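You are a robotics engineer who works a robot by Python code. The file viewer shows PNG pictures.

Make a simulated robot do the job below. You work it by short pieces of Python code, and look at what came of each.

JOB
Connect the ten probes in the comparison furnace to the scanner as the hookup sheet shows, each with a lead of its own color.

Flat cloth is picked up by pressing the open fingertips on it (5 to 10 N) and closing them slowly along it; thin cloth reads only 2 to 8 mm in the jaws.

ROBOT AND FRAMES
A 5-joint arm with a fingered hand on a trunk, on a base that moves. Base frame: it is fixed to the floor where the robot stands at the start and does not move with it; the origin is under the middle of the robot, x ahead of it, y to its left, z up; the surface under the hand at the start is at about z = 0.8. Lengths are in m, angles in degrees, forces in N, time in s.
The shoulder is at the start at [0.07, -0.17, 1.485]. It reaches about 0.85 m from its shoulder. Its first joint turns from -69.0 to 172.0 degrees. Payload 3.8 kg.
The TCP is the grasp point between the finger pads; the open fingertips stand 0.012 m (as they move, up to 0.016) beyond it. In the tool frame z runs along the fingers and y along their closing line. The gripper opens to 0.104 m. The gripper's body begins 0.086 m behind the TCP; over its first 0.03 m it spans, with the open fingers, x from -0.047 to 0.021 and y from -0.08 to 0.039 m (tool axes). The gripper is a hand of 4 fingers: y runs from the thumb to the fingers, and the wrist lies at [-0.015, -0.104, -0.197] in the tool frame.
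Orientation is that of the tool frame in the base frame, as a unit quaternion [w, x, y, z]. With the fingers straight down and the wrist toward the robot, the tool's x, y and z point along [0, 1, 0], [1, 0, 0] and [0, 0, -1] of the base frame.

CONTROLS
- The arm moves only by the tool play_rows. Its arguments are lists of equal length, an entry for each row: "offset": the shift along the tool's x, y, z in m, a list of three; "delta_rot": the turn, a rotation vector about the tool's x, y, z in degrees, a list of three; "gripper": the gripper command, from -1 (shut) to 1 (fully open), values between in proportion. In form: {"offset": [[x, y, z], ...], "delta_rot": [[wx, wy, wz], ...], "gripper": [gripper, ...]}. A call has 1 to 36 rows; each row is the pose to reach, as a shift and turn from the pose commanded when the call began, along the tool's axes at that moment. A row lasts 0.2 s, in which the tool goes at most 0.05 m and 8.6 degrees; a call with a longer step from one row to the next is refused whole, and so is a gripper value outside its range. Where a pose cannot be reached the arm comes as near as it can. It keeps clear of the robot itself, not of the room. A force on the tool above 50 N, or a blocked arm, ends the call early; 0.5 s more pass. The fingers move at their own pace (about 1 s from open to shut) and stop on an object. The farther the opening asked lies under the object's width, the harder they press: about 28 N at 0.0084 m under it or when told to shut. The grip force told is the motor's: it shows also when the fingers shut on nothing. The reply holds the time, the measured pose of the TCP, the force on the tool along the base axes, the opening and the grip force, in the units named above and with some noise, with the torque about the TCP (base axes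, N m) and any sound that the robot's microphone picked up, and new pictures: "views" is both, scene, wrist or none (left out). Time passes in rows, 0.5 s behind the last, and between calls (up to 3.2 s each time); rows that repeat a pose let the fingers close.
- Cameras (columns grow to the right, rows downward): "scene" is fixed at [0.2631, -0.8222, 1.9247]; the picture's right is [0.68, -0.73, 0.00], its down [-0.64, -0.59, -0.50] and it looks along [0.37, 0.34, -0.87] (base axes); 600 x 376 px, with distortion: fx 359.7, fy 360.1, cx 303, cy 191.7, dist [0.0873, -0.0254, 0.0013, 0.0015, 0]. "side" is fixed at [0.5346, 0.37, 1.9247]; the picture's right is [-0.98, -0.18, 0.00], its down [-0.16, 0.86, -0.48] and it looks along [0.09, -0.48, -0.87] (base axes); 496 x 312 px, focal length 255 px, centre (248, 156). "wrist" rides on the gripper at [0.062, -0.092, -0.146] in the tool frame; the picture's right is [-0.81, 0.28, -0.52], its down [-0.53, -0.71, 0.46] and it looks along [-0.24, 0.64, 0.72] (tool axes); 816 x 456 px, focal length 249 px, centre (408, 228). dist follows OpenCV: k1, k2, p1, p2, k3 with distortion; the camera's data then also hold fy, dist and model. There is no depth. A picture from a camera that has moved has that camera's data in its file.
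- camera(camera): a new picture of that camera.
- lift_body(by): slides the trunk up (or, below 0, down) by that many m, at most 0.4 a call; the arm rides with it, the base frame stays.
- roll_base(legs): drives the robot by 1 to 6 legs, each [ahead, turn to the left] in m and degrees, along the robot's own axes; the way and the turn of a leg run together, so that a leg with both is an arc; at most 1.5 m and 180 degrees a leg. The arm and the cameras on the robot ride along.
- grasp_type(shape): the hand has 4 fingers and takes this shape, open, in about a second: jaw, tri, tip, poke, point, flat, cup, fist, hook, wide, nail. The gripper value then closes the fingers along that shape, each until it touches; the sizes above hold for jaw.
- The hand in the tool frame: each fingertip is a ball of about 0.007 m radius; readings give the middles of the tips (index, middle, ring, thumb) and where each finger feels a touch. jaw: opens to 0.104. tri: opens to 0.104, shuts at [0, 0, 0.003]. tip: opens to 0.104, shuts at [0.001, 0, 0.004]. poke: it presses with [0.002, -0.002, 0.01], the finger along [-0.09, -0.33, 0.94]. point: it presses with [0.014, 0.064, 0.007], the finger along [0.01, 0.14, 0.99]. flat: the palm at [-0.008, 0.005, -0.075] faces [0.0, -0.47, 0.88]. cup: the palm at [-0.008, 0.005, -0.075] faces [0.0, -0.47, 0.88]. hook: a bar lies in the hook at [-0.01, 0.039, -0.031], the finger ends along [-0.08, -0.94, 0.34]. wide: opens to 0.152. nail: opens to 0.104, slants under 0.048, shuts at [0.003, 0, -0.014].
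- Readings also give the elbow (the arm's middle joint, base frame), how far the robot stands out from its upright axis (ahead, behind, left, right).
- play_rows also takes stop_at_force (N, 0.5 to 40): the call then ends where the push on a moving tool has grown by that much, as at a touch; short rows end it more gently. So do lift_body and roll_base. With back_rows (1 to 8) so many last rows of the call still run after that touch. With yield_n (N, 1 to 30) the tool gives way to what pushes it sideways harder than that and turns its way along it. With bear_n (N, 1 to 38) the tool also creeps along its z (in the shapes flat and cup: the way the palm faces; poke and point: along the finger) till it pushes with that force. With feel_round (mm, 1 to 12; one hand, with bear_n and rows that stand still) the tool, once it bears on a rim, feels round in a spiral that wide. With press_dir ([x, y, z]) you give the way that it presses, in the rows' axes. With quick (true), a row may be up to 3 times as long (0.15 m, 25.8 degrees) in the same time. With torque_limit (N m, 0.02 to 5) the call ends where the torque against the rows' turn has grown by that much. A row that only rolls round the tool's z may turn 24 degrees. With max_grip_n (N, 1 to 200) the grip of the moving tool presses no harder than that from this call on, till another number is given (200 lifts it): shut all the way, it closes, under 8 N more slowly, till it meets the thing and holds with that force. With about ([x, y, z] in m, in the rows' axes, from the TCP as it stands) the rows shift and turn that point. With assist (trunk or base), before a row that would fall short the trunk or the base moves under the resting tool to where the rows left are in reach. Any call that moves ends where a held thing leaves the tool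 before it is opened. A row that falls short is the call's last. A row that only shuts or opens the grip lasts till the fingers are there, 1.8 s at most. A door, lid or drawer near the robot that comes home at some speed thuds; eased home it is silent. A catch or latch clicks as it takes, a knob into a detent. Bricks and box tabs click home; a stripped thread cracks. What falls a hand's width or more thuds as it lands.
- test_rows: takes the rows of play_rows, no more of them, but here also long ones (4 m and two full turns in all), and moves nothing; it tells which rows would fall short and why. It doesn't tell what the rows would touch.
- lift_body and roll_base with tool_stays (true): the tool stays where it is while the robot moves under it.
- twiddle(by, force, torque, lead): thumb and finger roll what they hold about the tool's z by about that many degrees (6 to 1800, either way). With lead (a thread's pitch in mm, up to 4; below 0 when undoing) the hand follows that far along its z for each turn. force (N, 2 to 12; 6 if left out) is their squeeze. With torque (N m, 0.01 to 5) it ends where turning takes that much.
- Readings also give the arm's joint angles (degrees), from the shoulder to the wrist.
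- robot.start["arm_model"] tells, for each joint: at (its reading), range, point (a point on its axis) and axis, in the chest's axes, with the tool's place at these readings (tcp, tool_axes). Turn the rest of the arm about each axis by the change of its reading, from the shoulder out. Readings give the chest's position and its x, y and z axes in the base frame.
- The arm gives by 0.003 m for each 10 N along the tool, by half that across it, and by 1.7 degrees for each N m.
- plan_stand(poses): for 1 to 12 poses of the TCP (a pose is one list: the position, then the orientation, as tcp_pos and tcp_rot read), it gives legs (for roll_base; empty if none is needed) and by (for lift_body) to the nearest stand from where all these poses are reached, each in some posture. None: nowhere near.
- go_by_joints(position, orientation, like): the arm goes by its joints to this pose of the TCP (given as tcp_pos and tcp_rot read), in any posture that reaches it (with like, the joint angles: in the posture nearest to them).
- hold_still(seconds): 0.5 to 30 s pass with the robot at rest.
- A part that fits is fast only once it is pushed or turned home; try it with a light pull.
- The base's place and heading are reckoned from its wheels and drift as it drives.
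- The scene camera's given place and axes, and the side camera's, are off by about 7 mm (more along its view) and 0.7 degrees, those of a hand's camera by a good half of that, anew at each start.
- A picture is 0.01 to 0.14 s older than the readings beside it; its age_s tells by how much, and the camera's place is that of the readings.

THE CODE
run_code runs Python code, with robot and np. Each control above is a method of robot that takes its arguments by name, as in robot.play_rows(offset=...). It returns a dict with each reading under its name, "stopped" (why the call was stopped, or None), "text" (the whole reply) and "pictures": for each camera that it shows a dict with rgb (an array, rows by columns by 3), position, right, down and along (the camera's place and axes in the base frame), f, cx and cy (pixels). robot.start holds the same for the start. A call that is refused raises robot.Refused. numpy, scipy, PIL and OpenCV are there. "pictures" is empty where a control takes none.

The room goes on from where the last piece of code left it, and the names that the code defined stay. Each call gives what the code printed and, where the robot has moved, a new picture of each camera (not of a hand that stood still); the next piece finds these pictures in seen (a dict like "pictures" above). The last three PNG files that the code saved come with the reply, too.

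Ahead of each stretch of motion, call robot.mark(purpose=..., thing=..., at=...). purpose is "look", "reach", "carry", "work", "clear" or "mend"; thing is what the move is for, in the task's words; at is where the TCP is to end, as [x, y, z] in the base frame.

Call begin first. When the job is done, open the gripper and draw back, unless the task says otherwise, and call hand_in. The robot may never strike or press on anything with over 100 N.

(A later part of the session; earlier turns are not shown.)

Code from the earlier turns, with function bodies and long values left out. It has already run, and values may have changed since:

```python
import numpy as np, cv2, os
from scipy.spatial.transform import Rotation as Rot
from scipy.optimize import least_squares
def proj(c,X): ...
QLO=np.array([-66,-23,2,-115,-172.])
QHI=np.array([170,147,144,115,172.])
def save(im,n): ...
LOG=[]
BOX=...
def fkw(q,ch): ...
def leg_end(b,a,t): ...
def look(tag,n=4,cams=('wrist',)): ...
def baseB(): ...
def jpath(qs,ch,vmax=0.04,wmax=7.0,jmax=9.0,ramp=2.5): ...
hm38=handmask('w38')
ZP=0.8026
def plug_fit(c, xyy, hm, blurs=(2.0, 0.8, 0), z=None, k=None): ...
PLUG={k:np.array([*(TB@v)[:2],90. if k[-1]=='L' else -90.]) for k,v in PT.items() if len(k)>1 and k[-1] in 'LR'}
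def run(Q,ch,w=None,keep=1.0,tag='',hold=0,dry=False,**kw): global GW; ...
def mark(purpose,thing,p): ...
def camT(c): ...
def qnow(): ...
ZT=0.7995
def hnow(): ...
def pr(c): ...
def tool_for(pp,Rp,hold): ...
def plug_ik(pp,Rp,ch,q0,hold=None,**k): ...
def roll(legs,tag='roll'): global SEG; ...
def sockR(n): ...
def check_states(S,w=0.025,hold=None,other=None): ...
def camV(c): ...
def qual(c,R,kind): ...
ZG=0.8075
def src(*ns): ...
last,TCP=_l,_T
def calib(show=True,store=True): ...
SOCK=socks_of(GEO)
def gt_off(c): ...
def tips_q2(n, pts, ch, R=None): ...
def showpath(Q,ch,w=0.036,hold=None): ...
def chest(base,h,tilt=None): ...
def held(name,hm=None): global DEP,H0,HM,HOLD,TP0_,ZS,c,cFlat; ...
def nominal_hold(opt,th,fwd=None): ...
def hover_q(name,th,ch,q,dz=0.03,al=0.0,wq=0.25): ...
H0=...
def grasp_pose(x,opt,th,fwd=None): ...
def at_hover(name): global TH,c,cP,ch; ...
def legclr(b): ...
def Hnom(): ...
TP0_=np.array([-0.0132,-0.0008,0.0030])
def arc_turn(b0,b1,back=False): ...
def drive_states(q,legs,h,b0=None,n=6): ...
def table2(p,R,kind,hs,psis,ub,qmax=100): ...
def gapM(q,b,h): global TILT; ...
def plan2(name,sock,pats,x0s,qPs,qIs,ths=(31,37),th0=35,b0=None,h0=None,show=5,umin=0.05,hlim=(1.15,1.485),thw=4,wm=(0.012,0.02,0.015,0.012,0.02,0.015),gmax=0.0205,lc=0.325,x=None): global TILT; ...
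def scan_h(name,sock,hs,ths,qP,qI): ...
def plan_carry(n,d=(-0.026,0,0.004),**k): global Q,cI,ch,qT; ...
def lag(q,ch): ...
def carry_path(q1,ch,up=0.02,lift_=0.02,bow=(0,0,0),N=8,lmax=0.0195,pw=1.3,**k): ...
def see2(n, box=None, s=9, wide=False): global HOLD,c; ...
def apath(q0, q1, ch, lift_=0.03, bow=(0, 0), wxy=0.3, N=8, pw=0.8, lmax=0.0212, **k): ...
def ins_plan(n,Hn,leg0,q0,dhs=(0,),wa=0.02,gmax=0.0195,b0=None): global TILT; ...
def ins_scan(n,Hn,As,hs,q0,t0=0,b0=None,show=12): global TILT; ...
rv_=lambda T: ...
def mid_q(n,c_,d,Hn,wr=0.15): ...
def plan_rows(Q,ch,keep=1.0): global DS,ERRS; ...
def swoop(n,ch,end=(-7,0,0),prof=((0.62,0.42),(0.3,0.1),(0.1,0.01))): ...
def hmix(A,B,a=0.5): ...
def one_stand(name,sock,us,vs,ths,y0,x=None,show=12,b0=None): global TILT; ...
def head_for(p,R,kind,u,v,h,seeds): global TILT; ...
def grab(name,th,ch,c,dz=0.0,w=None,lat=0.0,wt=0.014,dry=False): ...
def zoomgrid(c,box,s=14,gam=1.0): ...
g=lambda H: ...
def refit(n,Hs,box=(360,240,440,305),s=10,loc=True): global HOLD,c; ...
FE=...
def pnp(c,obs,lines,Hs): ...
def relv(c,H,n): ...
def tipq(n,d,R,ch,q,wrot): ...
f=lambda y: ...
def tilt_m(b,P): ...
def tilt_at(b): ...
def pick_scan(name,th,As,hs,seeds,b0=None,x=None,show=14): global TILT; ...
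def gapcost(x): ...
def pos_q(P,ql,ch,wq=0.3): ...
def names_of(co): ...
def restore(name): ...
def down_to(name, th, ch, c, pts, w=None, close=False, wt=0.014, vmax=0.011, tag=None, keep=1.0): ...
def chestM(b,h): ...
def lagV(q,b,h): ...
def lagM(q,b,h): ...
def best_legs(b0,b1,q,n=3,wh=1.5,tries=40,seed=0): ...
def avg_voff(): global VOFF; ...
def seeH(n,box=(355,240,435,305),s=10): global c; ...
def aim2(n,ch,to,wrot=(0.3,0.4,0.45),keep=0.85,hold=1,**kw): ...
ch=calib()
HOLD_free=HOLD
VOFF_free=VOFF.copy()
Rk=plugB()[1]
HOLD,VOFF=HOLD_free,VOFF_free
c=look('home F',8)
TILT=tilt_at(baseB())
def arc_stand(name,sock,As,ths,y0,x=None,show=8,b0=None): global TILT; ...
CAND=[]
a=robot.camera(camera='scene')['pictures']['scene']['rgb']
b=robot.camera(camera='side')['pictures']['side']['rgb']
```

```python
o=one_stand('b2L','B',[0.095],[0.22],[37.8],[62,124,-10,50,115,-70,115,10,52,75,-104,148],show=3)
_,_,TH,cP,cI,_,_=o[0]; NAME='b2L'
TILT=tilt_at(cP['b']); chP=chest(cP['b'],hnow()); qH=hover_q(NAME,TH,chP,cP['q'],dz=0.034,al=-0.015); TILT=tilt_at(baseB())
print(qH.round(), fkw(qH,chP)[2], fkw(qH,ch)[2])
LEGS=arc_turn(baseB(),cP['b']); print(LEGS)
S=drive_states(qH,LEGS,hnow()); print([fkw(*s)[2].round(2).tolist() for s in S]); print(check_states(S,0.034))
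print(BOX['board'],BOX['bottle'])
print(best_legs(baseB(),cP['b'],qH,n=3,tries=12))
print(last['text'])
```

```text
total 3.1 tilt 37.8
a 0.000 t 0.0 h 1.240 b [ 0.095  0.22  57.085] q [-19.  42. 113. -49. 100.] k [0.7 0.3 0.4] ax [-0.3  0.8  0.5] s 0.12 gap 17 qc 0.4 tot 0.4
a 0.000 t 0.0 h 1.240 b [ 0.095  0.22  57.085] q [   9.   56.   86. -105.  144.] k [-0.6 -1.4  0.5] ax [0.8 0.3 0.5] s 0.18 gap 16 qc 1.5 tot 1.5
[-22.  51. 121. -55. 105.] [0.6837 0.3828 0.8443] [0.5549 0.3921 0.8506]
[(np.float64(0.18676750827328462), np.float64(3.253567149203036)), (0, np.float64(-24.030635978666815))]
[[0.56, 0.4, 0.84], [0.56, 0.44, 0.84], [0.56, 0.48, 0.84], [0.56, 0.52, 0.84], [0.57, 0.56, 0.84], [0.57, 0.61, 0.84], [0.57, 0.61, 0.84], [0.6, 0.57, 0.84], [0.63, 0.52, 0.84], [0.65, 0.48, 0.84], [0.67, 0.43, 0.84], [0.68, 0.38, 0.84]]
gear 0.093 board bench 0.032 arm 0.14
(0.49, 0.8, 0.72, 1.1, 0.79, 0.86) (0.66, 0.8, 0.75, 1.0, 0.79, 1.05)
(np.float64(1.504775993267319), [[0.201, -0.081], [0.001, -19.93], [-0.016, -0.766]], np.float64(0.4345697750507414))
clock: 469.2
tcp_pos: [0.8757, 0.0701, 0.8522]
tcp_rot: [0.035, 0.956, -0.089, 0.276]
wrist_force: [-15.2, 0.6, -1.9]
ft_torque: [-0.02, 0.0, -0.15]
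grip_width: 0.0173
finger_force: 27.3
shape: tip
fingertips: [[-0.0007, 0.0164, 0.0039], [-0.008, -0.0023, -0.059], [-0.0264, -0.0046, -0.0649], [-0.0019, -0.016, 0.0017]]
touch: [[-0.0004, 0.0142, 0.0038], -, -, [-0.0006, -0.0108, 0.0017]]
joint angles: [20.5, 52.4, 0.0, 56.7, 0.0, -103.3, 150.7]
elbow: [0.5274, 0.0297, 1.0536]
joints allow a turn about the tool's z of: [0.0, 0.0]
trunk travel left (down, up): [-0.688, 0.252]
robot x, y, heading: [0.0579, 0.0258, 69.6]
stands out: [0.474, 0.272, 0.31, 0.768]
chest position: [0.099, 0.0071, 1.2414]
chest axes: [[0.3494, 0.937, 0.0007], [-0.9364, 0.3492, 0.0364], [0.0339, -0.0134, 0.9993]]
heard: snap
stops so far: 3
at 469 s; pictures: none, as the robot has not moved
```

```python
def leave2(n,ch,qG,line=(0.9,1.2),back=((-3,0,3,0.01),(-9,1,13,0.05),(-22,6,30,0.13)),wopen=0.030,w2=None,R=None,**k):
    global HOLD,VOFF
    HOLD,VOFF=HOLD_free,VOFF_free
    Q0=tips_q2(n,[(20.5,line[0]+0.3,line[1]+0.1),(16.3,line[0],line[1]),(16.3,line[0],line[1])],ch,R=Rk if R is None else R); q=Q0[-1]; P0=fkw(q,ch)[2]; qs=[q]
    for a,b,z,s in back: qs.append(pos_q(P0+np.array([a,b,z])/1000,q+(qG-q)*s,ch))
    via=apath(qs[-1],qG,ch,**k); Q1=jpath(qs+list(via[2::2][:-1])+[qG],ch,ramp=3.5); w2=w2 or wopen
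    return Q0+list(Q1),[0,0,wopen]+[wopen if i<6 else w2 for i in range(len(Q1))]
print(qnow(), np.array(tips_q2('F',[(24.3,1.4,1.45)],ch,R=Rk)).round(1))
Q,W=leave2('F',ch,qH,w2=0.034,lift_=0.02,wxy=0.3)
print(np.round(Q[:10],1)); showpath(Q[5:],ch,0.032); run(Q,ch,w=W,keep=0.3,dry=True); print(ERRS)
for q in Q[:12]: print(fkw(q,ch)[2].round(4),check_states([(q,ch)],0.03))
```

```text
[  20.6177   52.3496   55.8591 -102.4704  150.6102] [[  20.    52.6   56.6 -102.3  150.8]]
[[  19.3   52.5   57.7 -103.2  151.1]
 [  18.6   52.4   58.8 -104.2  151.5]
 [  18.6   52.4   58.8 -104.2  151.5]
 [  18.1   52.6   60.6 -106.   150.6]
 [  16.4   53.3   64.4 -108.1  148.8]
 [  13.    54.4   69.  -108.4  147.2]
 [   8.1   56.    74.8 -108.6  145.6]
 [   4.6   56.4   81.1 -108.6  142.9]
 [   2.8   56.4   86.7 -108.5  139.4]
 [   0.7   56.5   91.9 -107.8  136.1]]
[[0.85, 0.2, 0.88], [0.82, 0.23, 0.89], [0.79, 0.26, 0.89], [0.76, 0.29, 0.89], [0.74, 0.31, 0.89], [0.71, 0.33, 0.88], [0.66, 0.36, 0.88], [0.59, 0.38, 0.86], [0.56, 0.39, 0.85]]
[[8.0, 56.0, 75.0, -109.0, 146.0], [-1.0, 57.0, 96.0, -106.0, 133.0], [-11.0, 59.0, 108.0, -92.0, 124.0], [-18.0, 59.0, 117.0, -74.0, 116.0], [-22.0, 52.0, 121.0, -57.0, 106.0]]
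19 rows gear 0.017 plug F bench 0.039 arm 0.14 max gap 0.019
dry ok 24 (np.float64(0.03763076594104861), np.float64(6.882656906304926))
[18, 17, 17, 17, 16, 17, 16, 17, 18, 19, 20, 20, 20, 20, 20, 21, 21, 21, 22, 20, 16, 13, 10, 9]
[0.8661 0.1956 0.8509] gear 0.002 plug F bench 0.041 arm 0.17
[0.8619 0.1954 0.8508] gear 0.002 plug F bench 0.040 arm 0.16
[0.8619 0.1954 0.8508] gear 0.002 plug F bench 0.040 arm 0.16
[0.8574 0.1955 0.8558] gear 0.002 plug F bench 0.045 arm 0.16
[0.8528 0.1971 0.8651] gear 0.007 plug F bench 0.054 arm 0.16
[0.8516 0.198  0.873 ] gear 0.013 plug F bench 0.061 arm 0.16
[0.8471 0.196  0.8791] gear 0.017 plug F bench 0.066 arm 0.17
[0.8339 0.2088 0.8818] gear 0.024 plug F bench 0.068 arm 0.17
[0.8186 0.2279 0.8857] gear 0.029 plug F bench 0.072 arm 0.16
[0.8025 0.2444 0.8879] gear 0.038 plug F bench 0.074 arm 0.16
[0.7882 0.2608 0.8886] gear 0.053 plug F bench 0.074 arm 0.16
[0.7737 0.275  0.8881] gear 0.070 plug F bench 0.074 arm 0.16
at 469 s; pictures: scene, wrist, side
```

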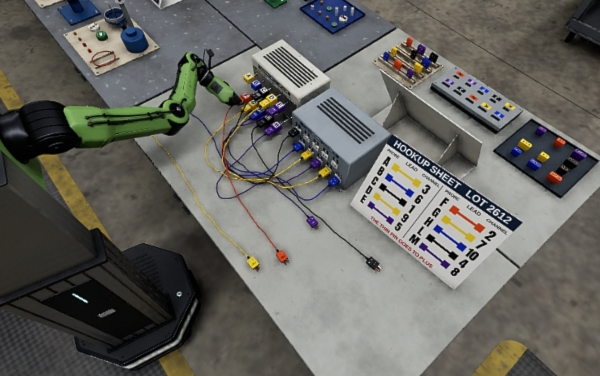

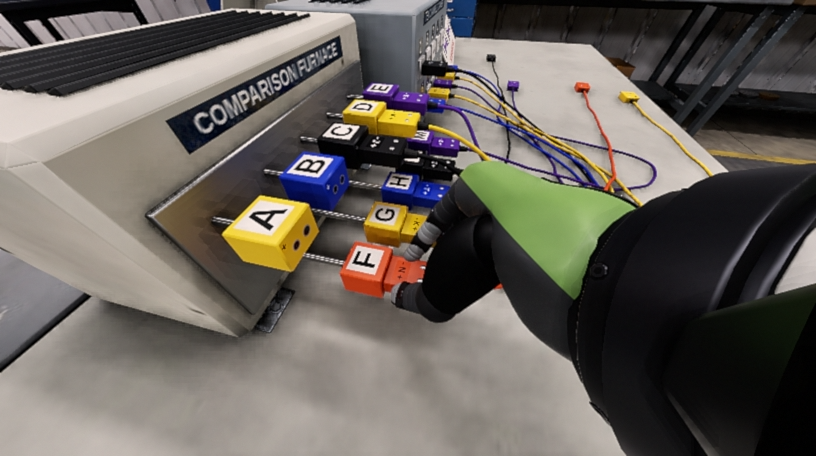

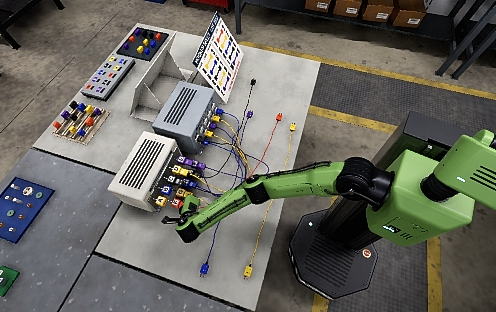

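```python
Q,W=leave2('F',ch,qH,w2=0.034,lift_=0.02,wxy=0.3,lmax=0.0195); run(Q,ch,w=W,keep=0.3,dry=True); print(ERRS)
if max(ERRS)<=22:
    mark('clear','orange lead, plug in probe F',fkw(qH,ch)[2]); r=run(Q,ch,w=W,keep=0.3,tag='leave F')
    if r and not r['stopped']:
        LEGS=arc_turn(baseB(),cP['b']); mark('reach','blue lead, plug for probe B',fkw(qH,chP)[2]); roll(LEGS)
```

```text
dry ok 25 (np.float64(0.03807813072192663), np.float64(6.682105636349251))
[18, 17, 17, 17, 16, 17, 16, 17, 18, 18, 18, 18, 18, 18, 18, 19, 20, 20, 20, 19, 19, 16, 13, 10, 9]
[leave F] 25 rows; miss mm [-3.7 -6.1  2. ] deg [-1.07 -1.49  1.54]
tcpB [0.5512 0.386  0.8526] q [-23.7  53.4 122.8 -56.1 105.6] F [-0.5092  0.0271 -0.7   ] w 0.0315 ff 0.1 base [ 0.061  0.036 77.762] tilt [ 2.2  -0.48] stop None
tcpB [0.6776 0.3713 0.8534] q [-23.3  53.  122.8 -56.6 105.1] F [-0.1261 -0.5235 -0.5   ] w 0.0315 ff 0.1 base [ 0.093  0.213 57.162] tilt [ 1.88 -1.19] stop None
at 478 s; pictures: scene, wrist, side
```

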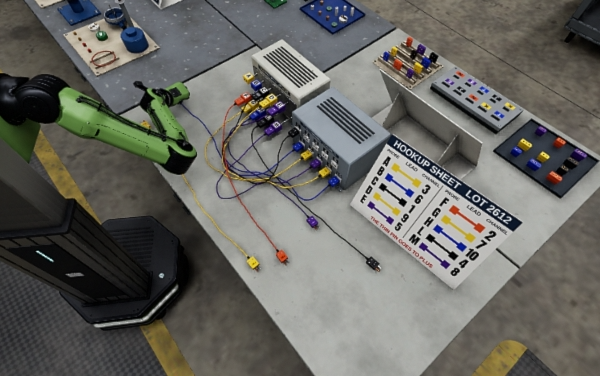

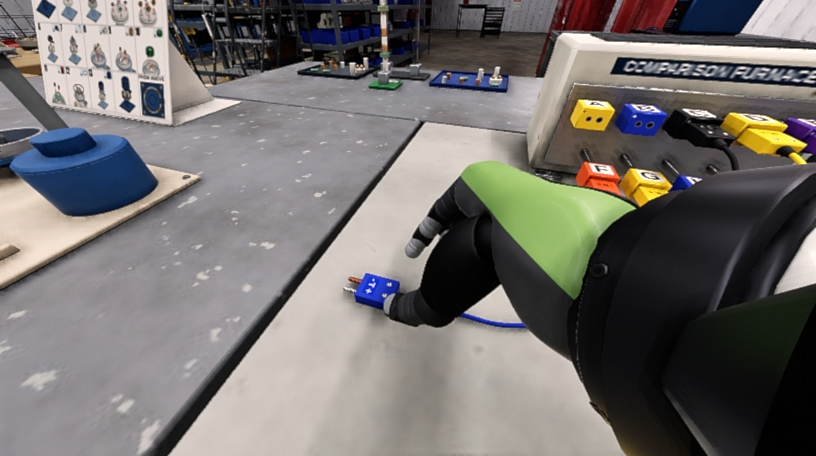

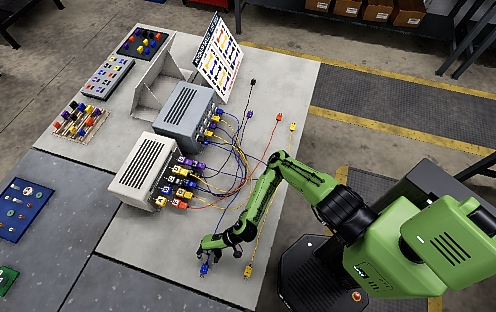

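```python
at_hover(NAME); print(PLUG[NAME])
```

```text
located: shift [ 0.1 -3.6 -0.4] view [-0.  -0.  -0.2  0.3  0.3 -0. ] px {'F': 0.2, 'A': 0.04, 'B': 0.03}
b2L [ 0.6865  0.3991 91.1544] sd [0.04 0.05 0.14] rms 0.046 seen 0.73 moved [ 2.9  1.4 -0.3]
calib dp [-0.6  2.8 -4.2] dr [ 0.3  0.5 -0.3] err 10.0 bias [ 3.4 -4.7  5.5 -8.  -7.2]
GT from plug [ -6.1 -28.   43. ]
theta 34.8 [-15.  39. 114. -55.  95.] [-0.3 -0.1 -1.3]
theta 37.8 [-17.  40. 113. -50.  98.] [-0.1 -0.1 -0.6]
theta 40.8 [-18.  42. 112. -46. 101.] [0.1 0.1 0.4]
[ 0.6865  0.3991 91.1544]
at 478 s; pictures: scene, wrist, side, a.png
```

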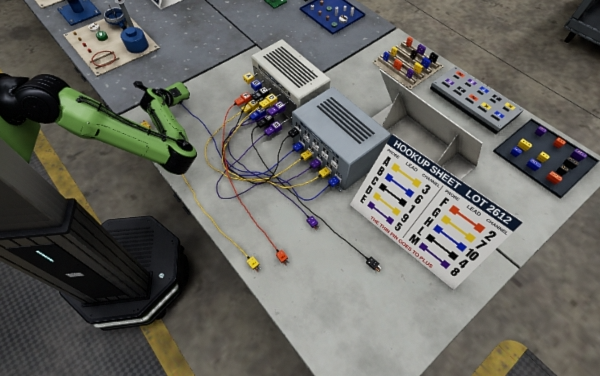

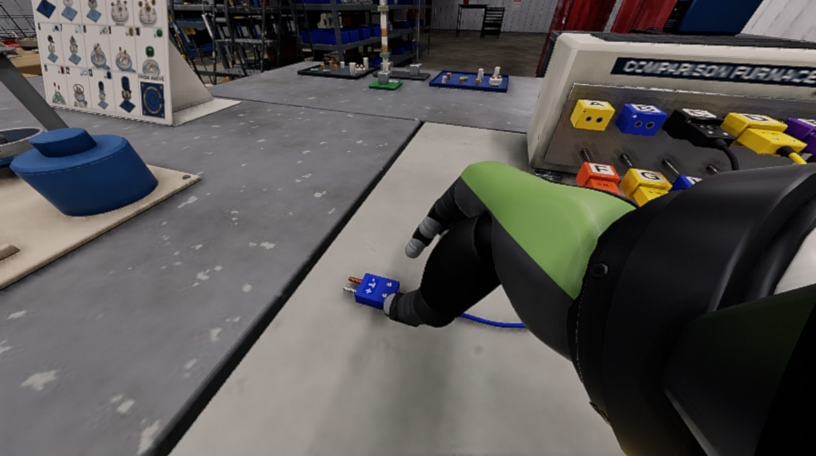

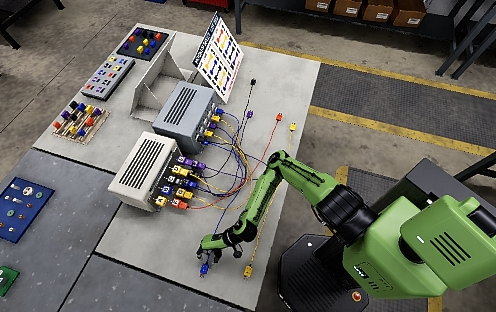

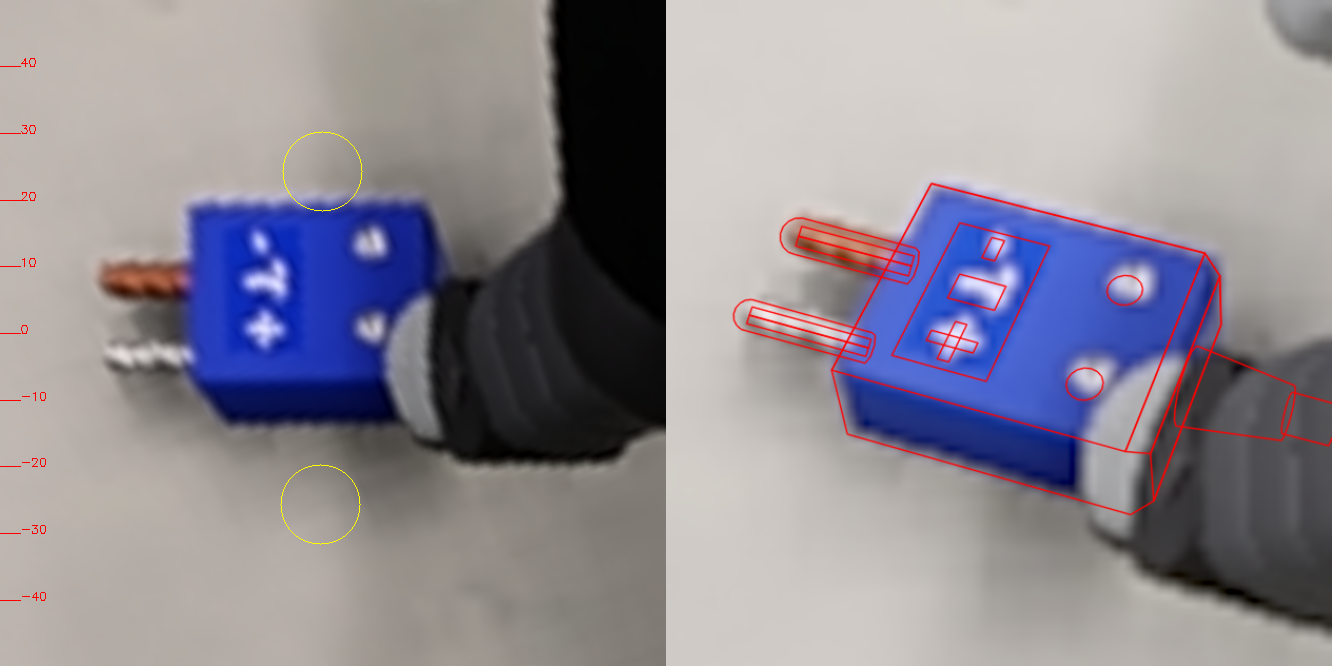

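```python
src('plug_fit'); print(ZP,ZG,ZT); ZP0=ZP
for dz in (-0.009,-0.006,-0.003,0,0.003):
    ZP=ZP0+dz; cv_=camV(c); d=np.r_[PLUG[NAME][:2],ZP0]-cv_['position']; x0=PLUG[NAME]+np.r_[d[:2]*dz/d[2],0]
    r=plug_fit(cv_,x0,hm38,blurs=(0.8,0)); print(dz,r[0].round(4),round(float(r[2]),4))
ZP=ZP0
print(gt_off(c)*1000)
```

```text
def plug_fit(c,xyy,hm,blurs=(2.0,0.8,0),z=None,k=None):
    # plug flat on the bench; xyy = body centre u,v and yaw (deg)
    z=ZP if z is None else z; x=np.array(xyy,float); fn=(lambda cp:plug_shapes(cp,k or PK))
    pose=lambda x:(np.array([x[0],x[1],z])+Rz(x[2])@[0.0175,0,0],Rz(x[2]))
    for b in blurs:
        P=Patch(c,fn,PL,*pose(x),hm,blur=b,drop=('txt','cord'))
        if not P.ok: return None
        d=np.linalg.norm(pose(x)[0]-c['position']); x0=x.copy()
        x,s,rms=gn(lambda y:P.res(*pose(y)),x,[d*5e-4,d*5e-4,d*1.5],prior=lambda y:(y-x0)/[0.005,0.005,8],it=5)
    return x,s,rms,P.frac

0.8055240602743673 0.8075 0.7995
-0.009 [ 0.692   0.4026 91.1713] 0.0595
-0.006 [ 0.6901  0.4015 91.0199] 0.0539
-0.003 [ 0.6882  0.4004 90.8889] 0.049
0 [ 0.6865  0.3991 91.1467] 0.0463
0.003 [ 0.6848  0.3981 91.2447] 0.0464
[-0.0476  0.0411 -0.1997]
at 478 s; pictures: none, as the robot has not moved
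```

```python
mark('reach','blue lead, plug for probe B',grasp_pose(PLUG[NAME],'L',TH)[0]); r=grab(NAME,TH,ch,c,dz=0.0008,w=0.032)
c=look('held '+NAME,8); held(NAME)
```

```text
end [-17.  41. 113. -50.  98.] [-0.  0. -0.] [-0.3 -0.3 -0.4] off [-0.   0.  -0.2]
[pinch b2L] 8 rows; miss mm [-5.5  0.8 -0.4] deg [0.57 0.62 0.28]
tcpB [0.6808 0.3998 0.8109] q [-16.7  39.5 113.2 -49.9  97.7] F [-1.1202 -0.6597  4.1   ] w 0.0167 ff 27.8 base [ 0.095  0.215 56.777] tilt [ 1.83 -1.23] stop None
['touch: [[0.001, 0.013, 0.0035], -, -, [0.0026, -0.0148, 0.0037]]']
located: shift [-0.9  0.7  0. ] view [-0.1  0.2  0.2  0.1 -0.5  0.3] px {'F': 0.2, 'A': 0.08, 'G': 0.17, 'B': 0.04}
b2L [ 0.6801  0.3996 94.0547] sd [0.07 0.05 0.17] rms 0.053 seen 0.38 moved [-6.4  0.4  2.9]
pinch in plug axes [-14.1  -0.    2.9] skew -5.0 touches in plug [[-14.5, -13.0, 4.0], [-10.7, 14.6, 3.8]]
at 481 s; pictures: scene, wrist, side, a.png
```

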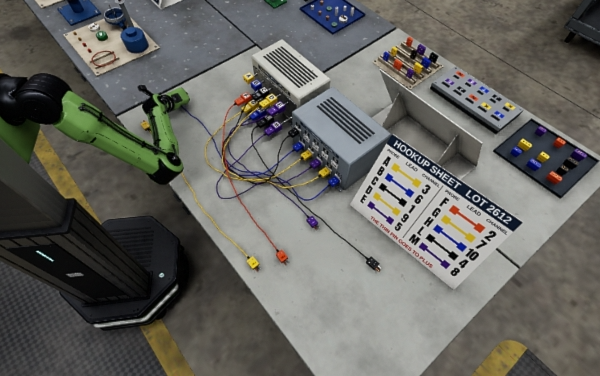

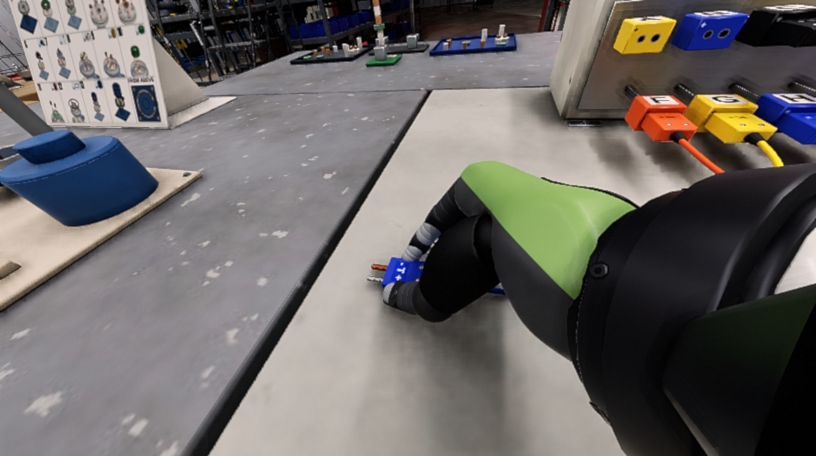

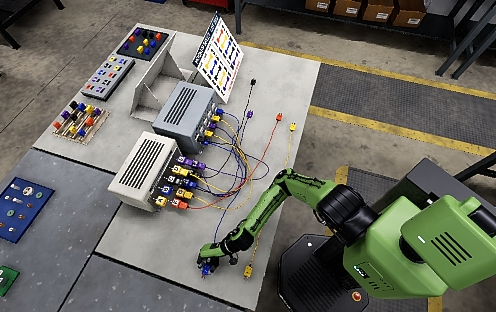

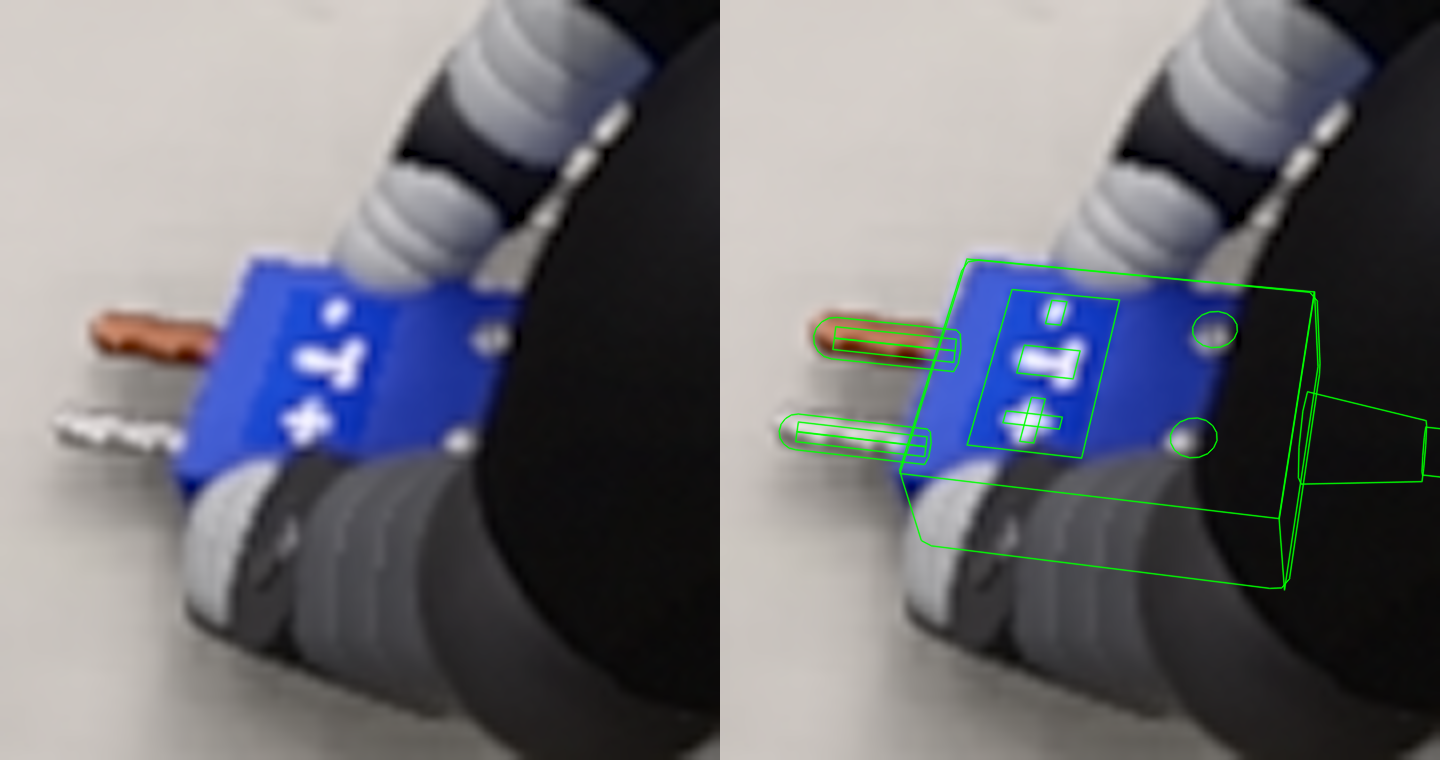

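```python
plan_carry('B',d=(-0.028,0.006,0.006))
print(TP0_*1000); print(last['fingertips'])
```

```text
calib dp [ 5.9  1.3 -3.2] dr [-0.3 -0.1 -0.5] err 16.4 bias [ 1.8 -2.2  4.8 -5.9 -4.2]
at socket [  11.   54.   85. -106.  146.] [2.7 0.2 0.4]
[[0.7, 0.38, 0.83], [0.73, 0.33, 0.87], [0.77, 0.29, 0.9], [0.79, 0.26, 0.91], [0.81, 0.24, 0.92], [0.82, 0.23, 0.92], [0.84, 0.21, 0.92], [0.85, 0.19, 0.92], [0.86, 0.18, 0.92]]
[[-18.0, 45.0, 117.0, -57.0, 100.0], [-20.0, 66.0, 122.0, -82.0, 116.0], [-11.0, 61.0, 116.0, -99.0, 126.0], [1.0, 56.0, 106.0, -111.0, 137.0], [7.0, 55.0, 95.0, -114.0, 148.0]]
18 rows gear 0.020 fu bench 0.017 arm 0.11 max gap 0.022
dry ok 18 (np.float64(0.03755159004734739), np.float64(6.8398513322560275))
lag [17, 17, 18, 19, 20, 20, 20, 20, 19, 19, 19, 19, 19, 19, 19, 19, 19, 19]
[-12.6076   0.7769   3.9116]
[[0.0005, 0.0145, 0.0044], [-0.0088, -0.0027, -0.0528], [-0.0245, -0.0069, -0.0605], [0.0042, -0.0181, 0.0032]]
at 481 s; pictures: scene, wrist, side
```

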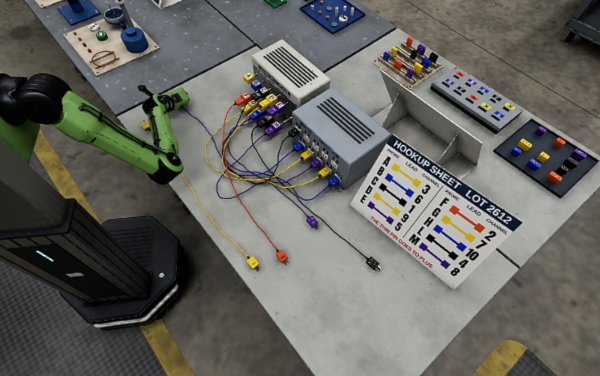

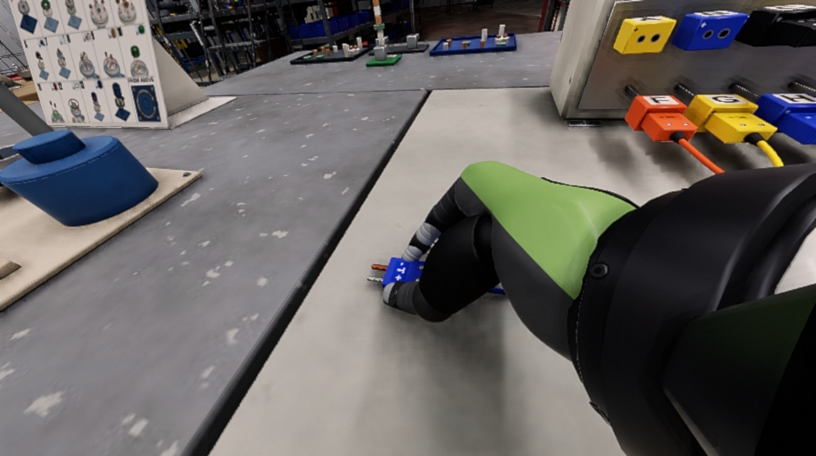

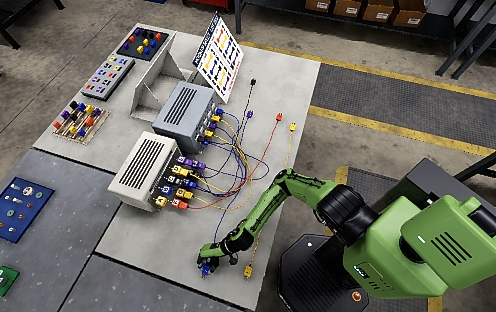

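```python
for i,l in enumerate(LOG):
    rd=l if isinstance(l,dict) else l[1]
    tg=rd.get('tag','') if isinstance(l,dict) else l[0]
    if isinstance(tg,str) and (tg.startswith('pinch') or tg.startswith('carry')) and 'fingertips' in rd:
        T=np.array(rd['fingertips'])[[0,3]]*1000; print(i,tg,T.round(1).tolist(),np.round(rd['wrist_force'],1))
```

```text
27 pinch k1L [[-0.7, 17.5, 5.0], [1.3, -20.1, 2.2]] [1.1 0.1 4.6]
45 pinch k2L [[0.4, 17.1, 6.2], [1.3, -20.3, 4.3]] [-1.4  0.2  7.6]
55 pinch k2L [[0.7, 13.5, 2.9], [2.2, -20.5, 2.5]] [-6.4  1.4 18.5]
70 pinch b2R [[-0.3, 15.0, 4.1], [-1.9, -17.9, 2.9]] [-0.1  0.   1.1]
71 carry [[-0.3, 15.0, 4.1], [-1.9, -17.9, 2.9]] [0.4 0.3 0.9]
79 pinch p2L [[5.3, 14.7, 4.9], [2.8, -19.1, 3.1]] [-4.3 -1.2 12.6]
81 carry [[-0.9, 15.3, 3.9], [1.4, -19.4, 3.2]] [ 0.3 -1.2 -0.4]
99 pinch y1R [[1.5, 15.5, 3.9], [-0.3, -19.3, 2.5]] [-0.6  0.   2.6]
100 carry [[0.5, 15.8, 3.7], [0.4, -18.3, 3.0]] [ 0.1 -0.2  0.1]
106 pinch p2R [[-0.7, 21.9, 5.0], [-2.8, -19.2, 2.8]] [1.2 0.6 8.5]
107 pinch p2R b [[-0.3, 18.4, 3.8], [-0.2, -14.4, 2.9]] [1.  0.4 3.5]
108 carry 8 [[0.8, 17.7, 4.7], [-0.4, -15.9, 3.0]] [ 0.3  0.7 -0.8]
115 pinch y2R [[-1.2, 20.6, 4.4], [0.3, -18.6, 2.7]] [3.3 0.5 8.6]
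116 pinch y2R b [[-0.3, 17.5, 3.7], [0.4, -14.8, 3.3]] [1.  0.1 4. ]
119 carry 9 [[-0.1, 18.5, 4.2], [0.9, -16.2, 3.5]] [-0.5 -1.1 -0.3]
126 pinch b1R [[0.8, 16.2, 2.4], [-0.3, -16.0, 1.5]] [-0.2 -0.4  0.5]
127 carry 10 [[1.2, 16.6, 4.6], [-0.3, -16.0, 1.5]] [ 0.4  0.8 -1.2]
139 pinch k2R [[0.2, 19.7, 5.0], [-0.9, -18.7, 3.6]] [-0.2  1.4  2.2]
140 carry 1 [[1.1, 17.4, 3.9], [-0.6, -17.3, 2.4]] [-1.2  0.1 -0.1]
151 pinch p1L [[-0.4, 17.4, 4.7], [3.3, -17.2, 2.8]] [-0.6  0.4  3.2]
152 carry E [[-0.6, 16.6, 3.9], [2.0, -17.3, 3.2]] [ 1.3  0.2 -0.3]
162 pinch y2L [[-0.2, 15.3, 2.9], [2.4, -18.8, 2.2]] [-2.   0.   5.4]
163 carry D [[1.3, 16.5, 3.8], [1.7, -19.2, 1.9]] [-0.8 -0.2 -0.3]
173 pinch y1L [[1.5, 17.1, 3.8], [2.1, -17.2, 2.3]] [ 0.2 -0.5  3.4]
174 carry G [[-0.7, 17.0, 4.1], [1.7, -17.3, 3.2]] [ 0.   0.5 -0.8]
191 pinch oL [[1.0, 16.4, 4.6], [2.0, -17.2, 3.4]] [-1.4  0.8  3. ]
192 pinch oL b [[0.3, 14.0, 4.0], [2.3, -18.4, 2.7]] [-2.7 -1.2  5.6]
194 pinch oL [[0.1, 16.4, 4.4], [2.6, -17.6, 2.7]] [-0.1 -0.7  3.3]
195 carry F [[1.5, 15.8, 3.9], [2.9, -18.1, 3.2]] [ 0.4 -0.4 -0.8]
199 carry F b [[1.2, 17.3, 4.2], [2.0, -17.4, 3.3]] [-0.2 -1.3  0.3]
206 pinch b2L [[0.5, 14.5, 4.4], [4.2, -18.1, 3.2]] [-1.2 -0.5  4.1]
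at 481 s; pictures: none, as the robot has not moved
```

```python
qT,rv=mid_q('B',cI,(-0.028,0.006,0.006),Hnom()); print(qT.round(),rv.round(1))
Q=carry_path(qT,ch,up=0.028,lift_=0.035); showpath(Q,ch,0.025,HOLD); run(Q,ch,keep=0.3,dry=True); print(ERRS)
if max(ERRS)<=21:
    mark('carry','blue lead, plug for probe B',fkw(qT,ch)[2]); r=run(Q,ch,keep=0.3,tag='carry B',hold=1)
    see2('B')
```

```text
[  -5.   60.  101. -104.  154.] [-0.9 -6.1 10.8]
[[0.7, 0.38, 0.83], [0.74, 0.33, 0.87], [0.77, 0.29, 0.9], [0.79, 0.26, 0.91], [0.81, 0.24, 0.91], [0.83, 0.22, 0.92], [0.85, 0.19, 0.92], [0.86, 0.17, 0.92]]
[[-18.0, 46.0, 117.0, -57.0, 100.0], [-21.0, 65.0, 121.0, -82.0, 119.0], [-12.0, 61.0, 116.0, -98.0, 132.0], [-6.0, 60.0, 104.0, -104.0, 149.0]]
16 rows gear 0.014 plug C bench 0.017 arm 0.12 max gap 0.018
dry ok 16 (np.float64(0.03827334218725279), np.float64(7.010843151428318))
[17, 17, 18, 19, 20, 20, 20, 20, 20, 20, 19, 18, 17, 17, 16, 16]
[carry B] 17 rows; miss mm [-1.3 -1.2 -0.8] deg [-0.24 -0.17 -0.11]
tcpB [0.8621 0.1737 0.9149] q [  -5.    59.8  101.4 -104.7  154.2] F [ 0.1294  0.5227 -0.6   ] w 0.019 ff 12.9 base [ 0.094  0.215 56.792] tilt [ 1.88 -1.22] stop None
['touch: [[0.0001, 0.0113, 0.0044], -, -, [0.0021, -0.0128, 0.0033]]']
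located: shift [ 0.4 -0.4  0. ] view [ 0.1 -0.4  0.3 -0.5 -0.2 -0. ] px {'A': 0.11, 'B': 0.18, 'F': 0.29, 'C': 0.12}
further along the ray 1.15 touch mid moved [ 0.3  0.1 -0.2] GT in plug [-13.5   0.1   3.4] turn from flat [ 2.  -4.5  1.5]
pin tips from B: mm [-28.32   9.89  10.37] roll,pitch,yaw [  1.4 -10.4  15.3]
at 485 s; pictures: scene, wrist, side, a.png
```

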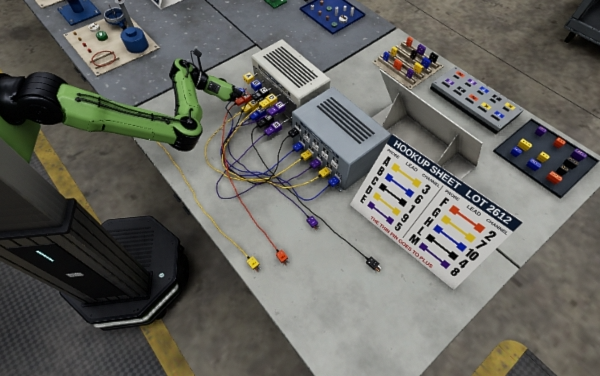

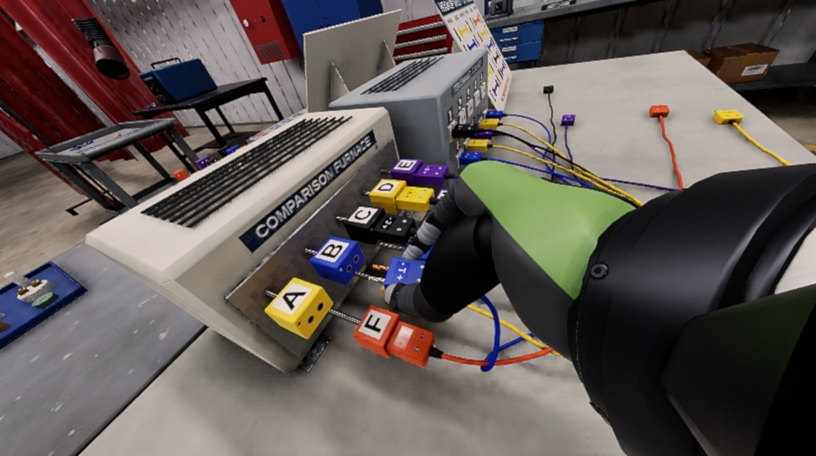

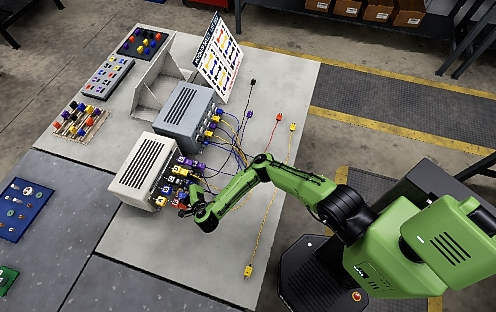

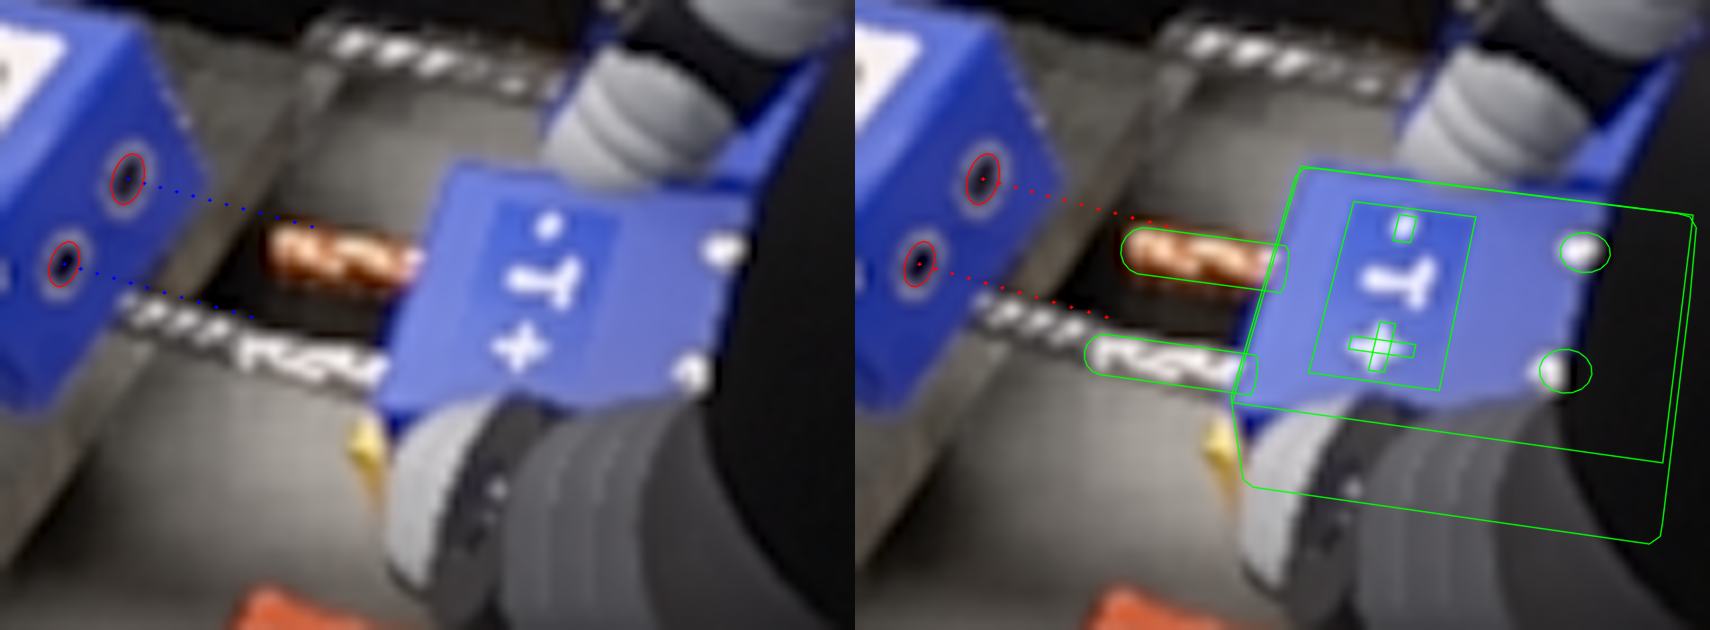

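```python
print({k:(np.array(v)*1000).round(1).tolist() for k,v in FE.items()})
print([(l[0] if not isinstance(l,dict) else l.get('tag'),(l if isinstance(l,dict) else l[1])['finger_force']) for l in LOG[148:] if 'finger_force' in (l if isinstance(l,dict) else l[1])])
save(zoomgrid(c,(360,245,430,305),s=18,gam=0.9),'b.png')
ct=camT(c); print({k:proj(ct,HOLD[0]+HOLD[1]@v).round(1).tolist() for k,v in FE.items()})
```

```text
{'far': [-0.4, -12.4, 6.0], 'near': [-0.4, 12.4, 6.0], 'bot': [-0.4, 12.4, -6.0], 'minus': [-10.8, -6.7, 6.4], 'plus': [-11.2, 5.5, 6.4], 's1': [-26.3, -6.0, 7.2], 's2': [-26.3, 6.0, 7.2], 'cu': [14.6, -5.6, 0.0], 'ag': [14.6, 5.6, 0.0]}
[('roll', 0.0), ('trunk', 0.0), ('hover p1L', 0.1), ('pinch p1L', 28.1), ('carry E', 12.3), ('line up E', 12.1), ('aim E', 12.8), ('aim E', 12.6), ('feed E', 20.9), ('feed E b', 28.3), ('home E', 28.1), ('leave E', 0.1), ('roll', 0.1), ('trunk', 0.1), ('pinch y2L', 27.6), ('carry D', 12.6), ('roll', 12.1), ('line up D', 12.3), ('aim D', 12.5), ('feed D', 12.9), ('feed D b', 28.1), ('home D', 28.4), ('leave D', 0.0), ('roll', 0.1), ('trunk', 0.0), ('pinch y1L', 28.0), ('carry G', 12.4), ('line up G', 12.3), ('feed G', 27.8), ('straighten G', 28.3), ('back G', 5.6), ('aim G', 5.0), ('feed G 2', 5.8), ('feed G b', 28.0), ('home G', 28.1), ('home G b', 28.0), ('regrip G', 27.7), ('home G c', 28.2), ('leave G', 0.0), ('trunk', 0.1), ('to oL', 0.1), ('roll', 0.0), ('down oL', 0.1), ('pinch oL', 27.9), ('pinch oL b', 27.8), ('set down oL', 0.0), ('pinch oL', 15.6), ('carry F', 12.8), ('roll', 12.6), ('roll', 12.9), ('trunk', 12.7), ('carry F b', 12.5), ('line up F', 6.2), ('aim F', 6.3), ('feed F', 6.9), ('home F', 27.3), ('leave F', 0.1), ('roll', 0.1), ('pinch b2L', 27.8), ('carry B', 12.9)]
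{'far': [391.5, 257.4], 'near': [383.9, 283.7], 'bot': [385.2, 292.9], 'minus': [403.0, 264.4], 'plus': [400.5, 277.5], 's1': [423.1, 267.0], 's2': [420.9, 280.2], 'cu': [371.6, 266.5], 'ag': [367.5, 278.1]}
at 485 s; pictures: b.png
```

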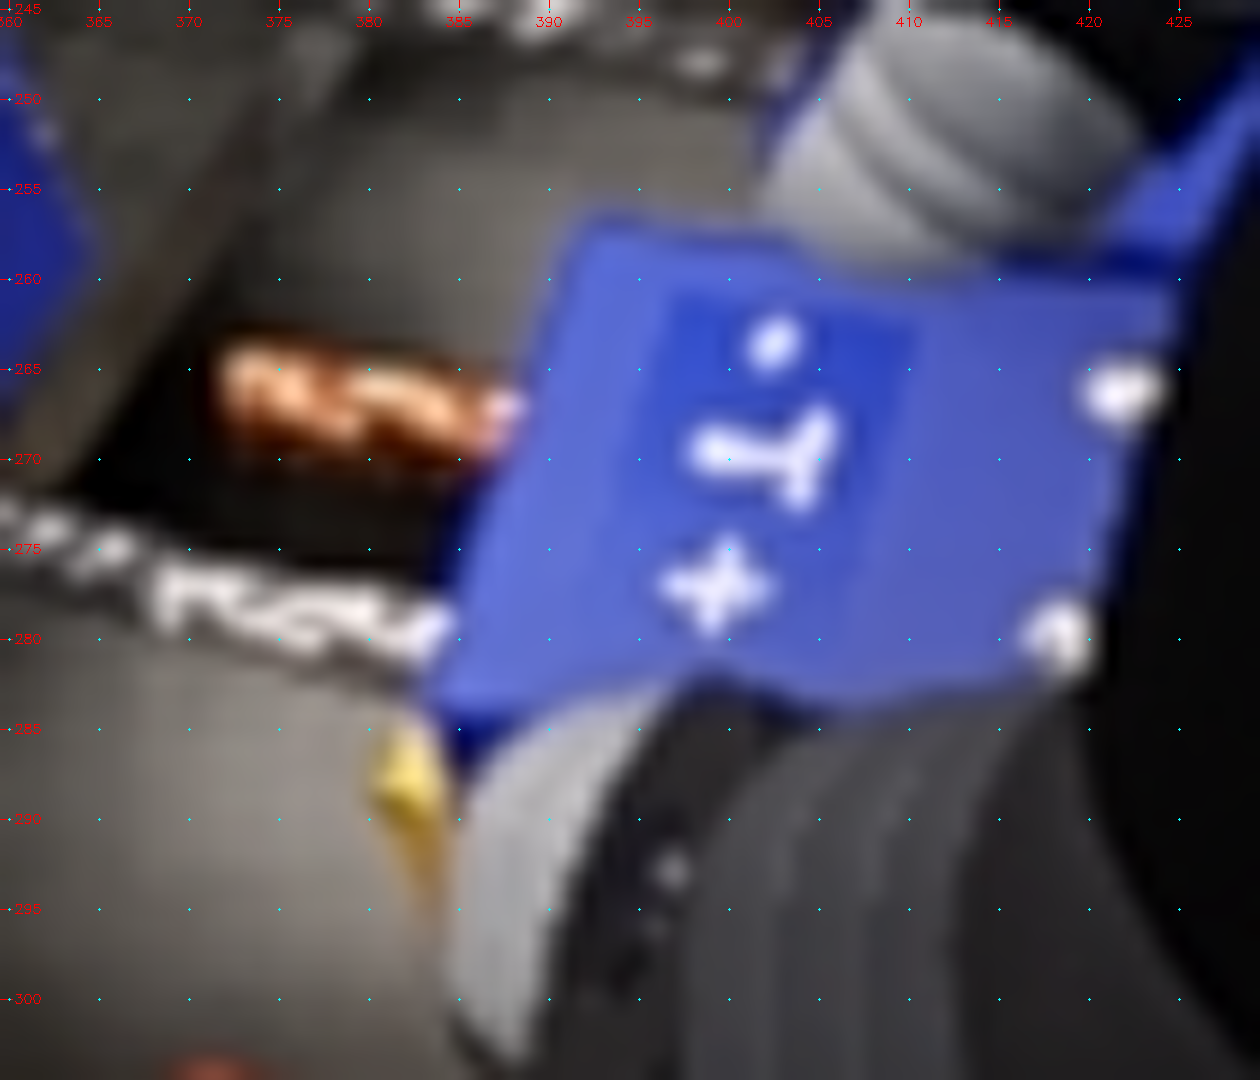

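```python
HOLD_free=H0
obs=dict(far=((391.6,256.8),0.5),near=((382.8,284.0),0.5),minus=((402.55,263.55),0.3),plus=((399.3,277.05),0.3),s1=((422.4,266.3),0.5),s2=((419.4,279.9),0.5),cu=((371.4,265.7),0.5),ag=((367.7,277.4),0.6))
obs={k:(np.array(v[0]),v[1]) for k,v in obs.items()}
lines=[(-0.0056,(373.4,266.0)),(-0.0056,(385.6,267.9)),(0.0056,(369.5,277.7)),(0.0056,(382.8,279.6))]
Hp=pnp(c,obs,lines,HOLD); relv(c,HOLD,'B'); relv(c,Hp,'B')
ch=calib()
for H in (HOLD,Hp):
    q,e,rv=plug_ik(SOCK['B']-[0.008,0,0],sockR('B'),ch,cI['q'],H,wrot=(0.012,0.025,0.025)); print(q.round(),rv.round(1))
```

```text
turn from free [ 0.6 -1.5 -0.9] sd [1.  0.9 0.6] res [-0.5 -0.3 -0.8 -1.2  0.   0.4  0.1  0.2  0.4  0.1  0.6  0.   0.8  0.2 -0.8  0.2  0.  -1.1  0.6  0.6  0.4] fingertips in plug [[-14.7, -16.9, 1.7], [-10.9, 17.2, 2.2]]
  tips [-28.32   9.89  10.37] rpy [  1.4 -10.4  15.3] pinch [-55.1   3.8   9.4]
  tips [-28.43   9.74  11.  ] rpy [-0.3 -7.6 12.8] pinch [-55.1   3.8   9.4]
calib dp [ 3.3  2.6 -0.6] dr [ 0.1  0.1 -0.1] err 17.8 bias [-3.7  1.9  8.9 -7.6  3.1]
[  17.   53.   80. -110.  142.] [5.4 0.2 0.6]
[  13.   54.   83. -108.  145.] [3.7 0.3 0.5]
at 485 s; pictures: scene, wrist, side
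```

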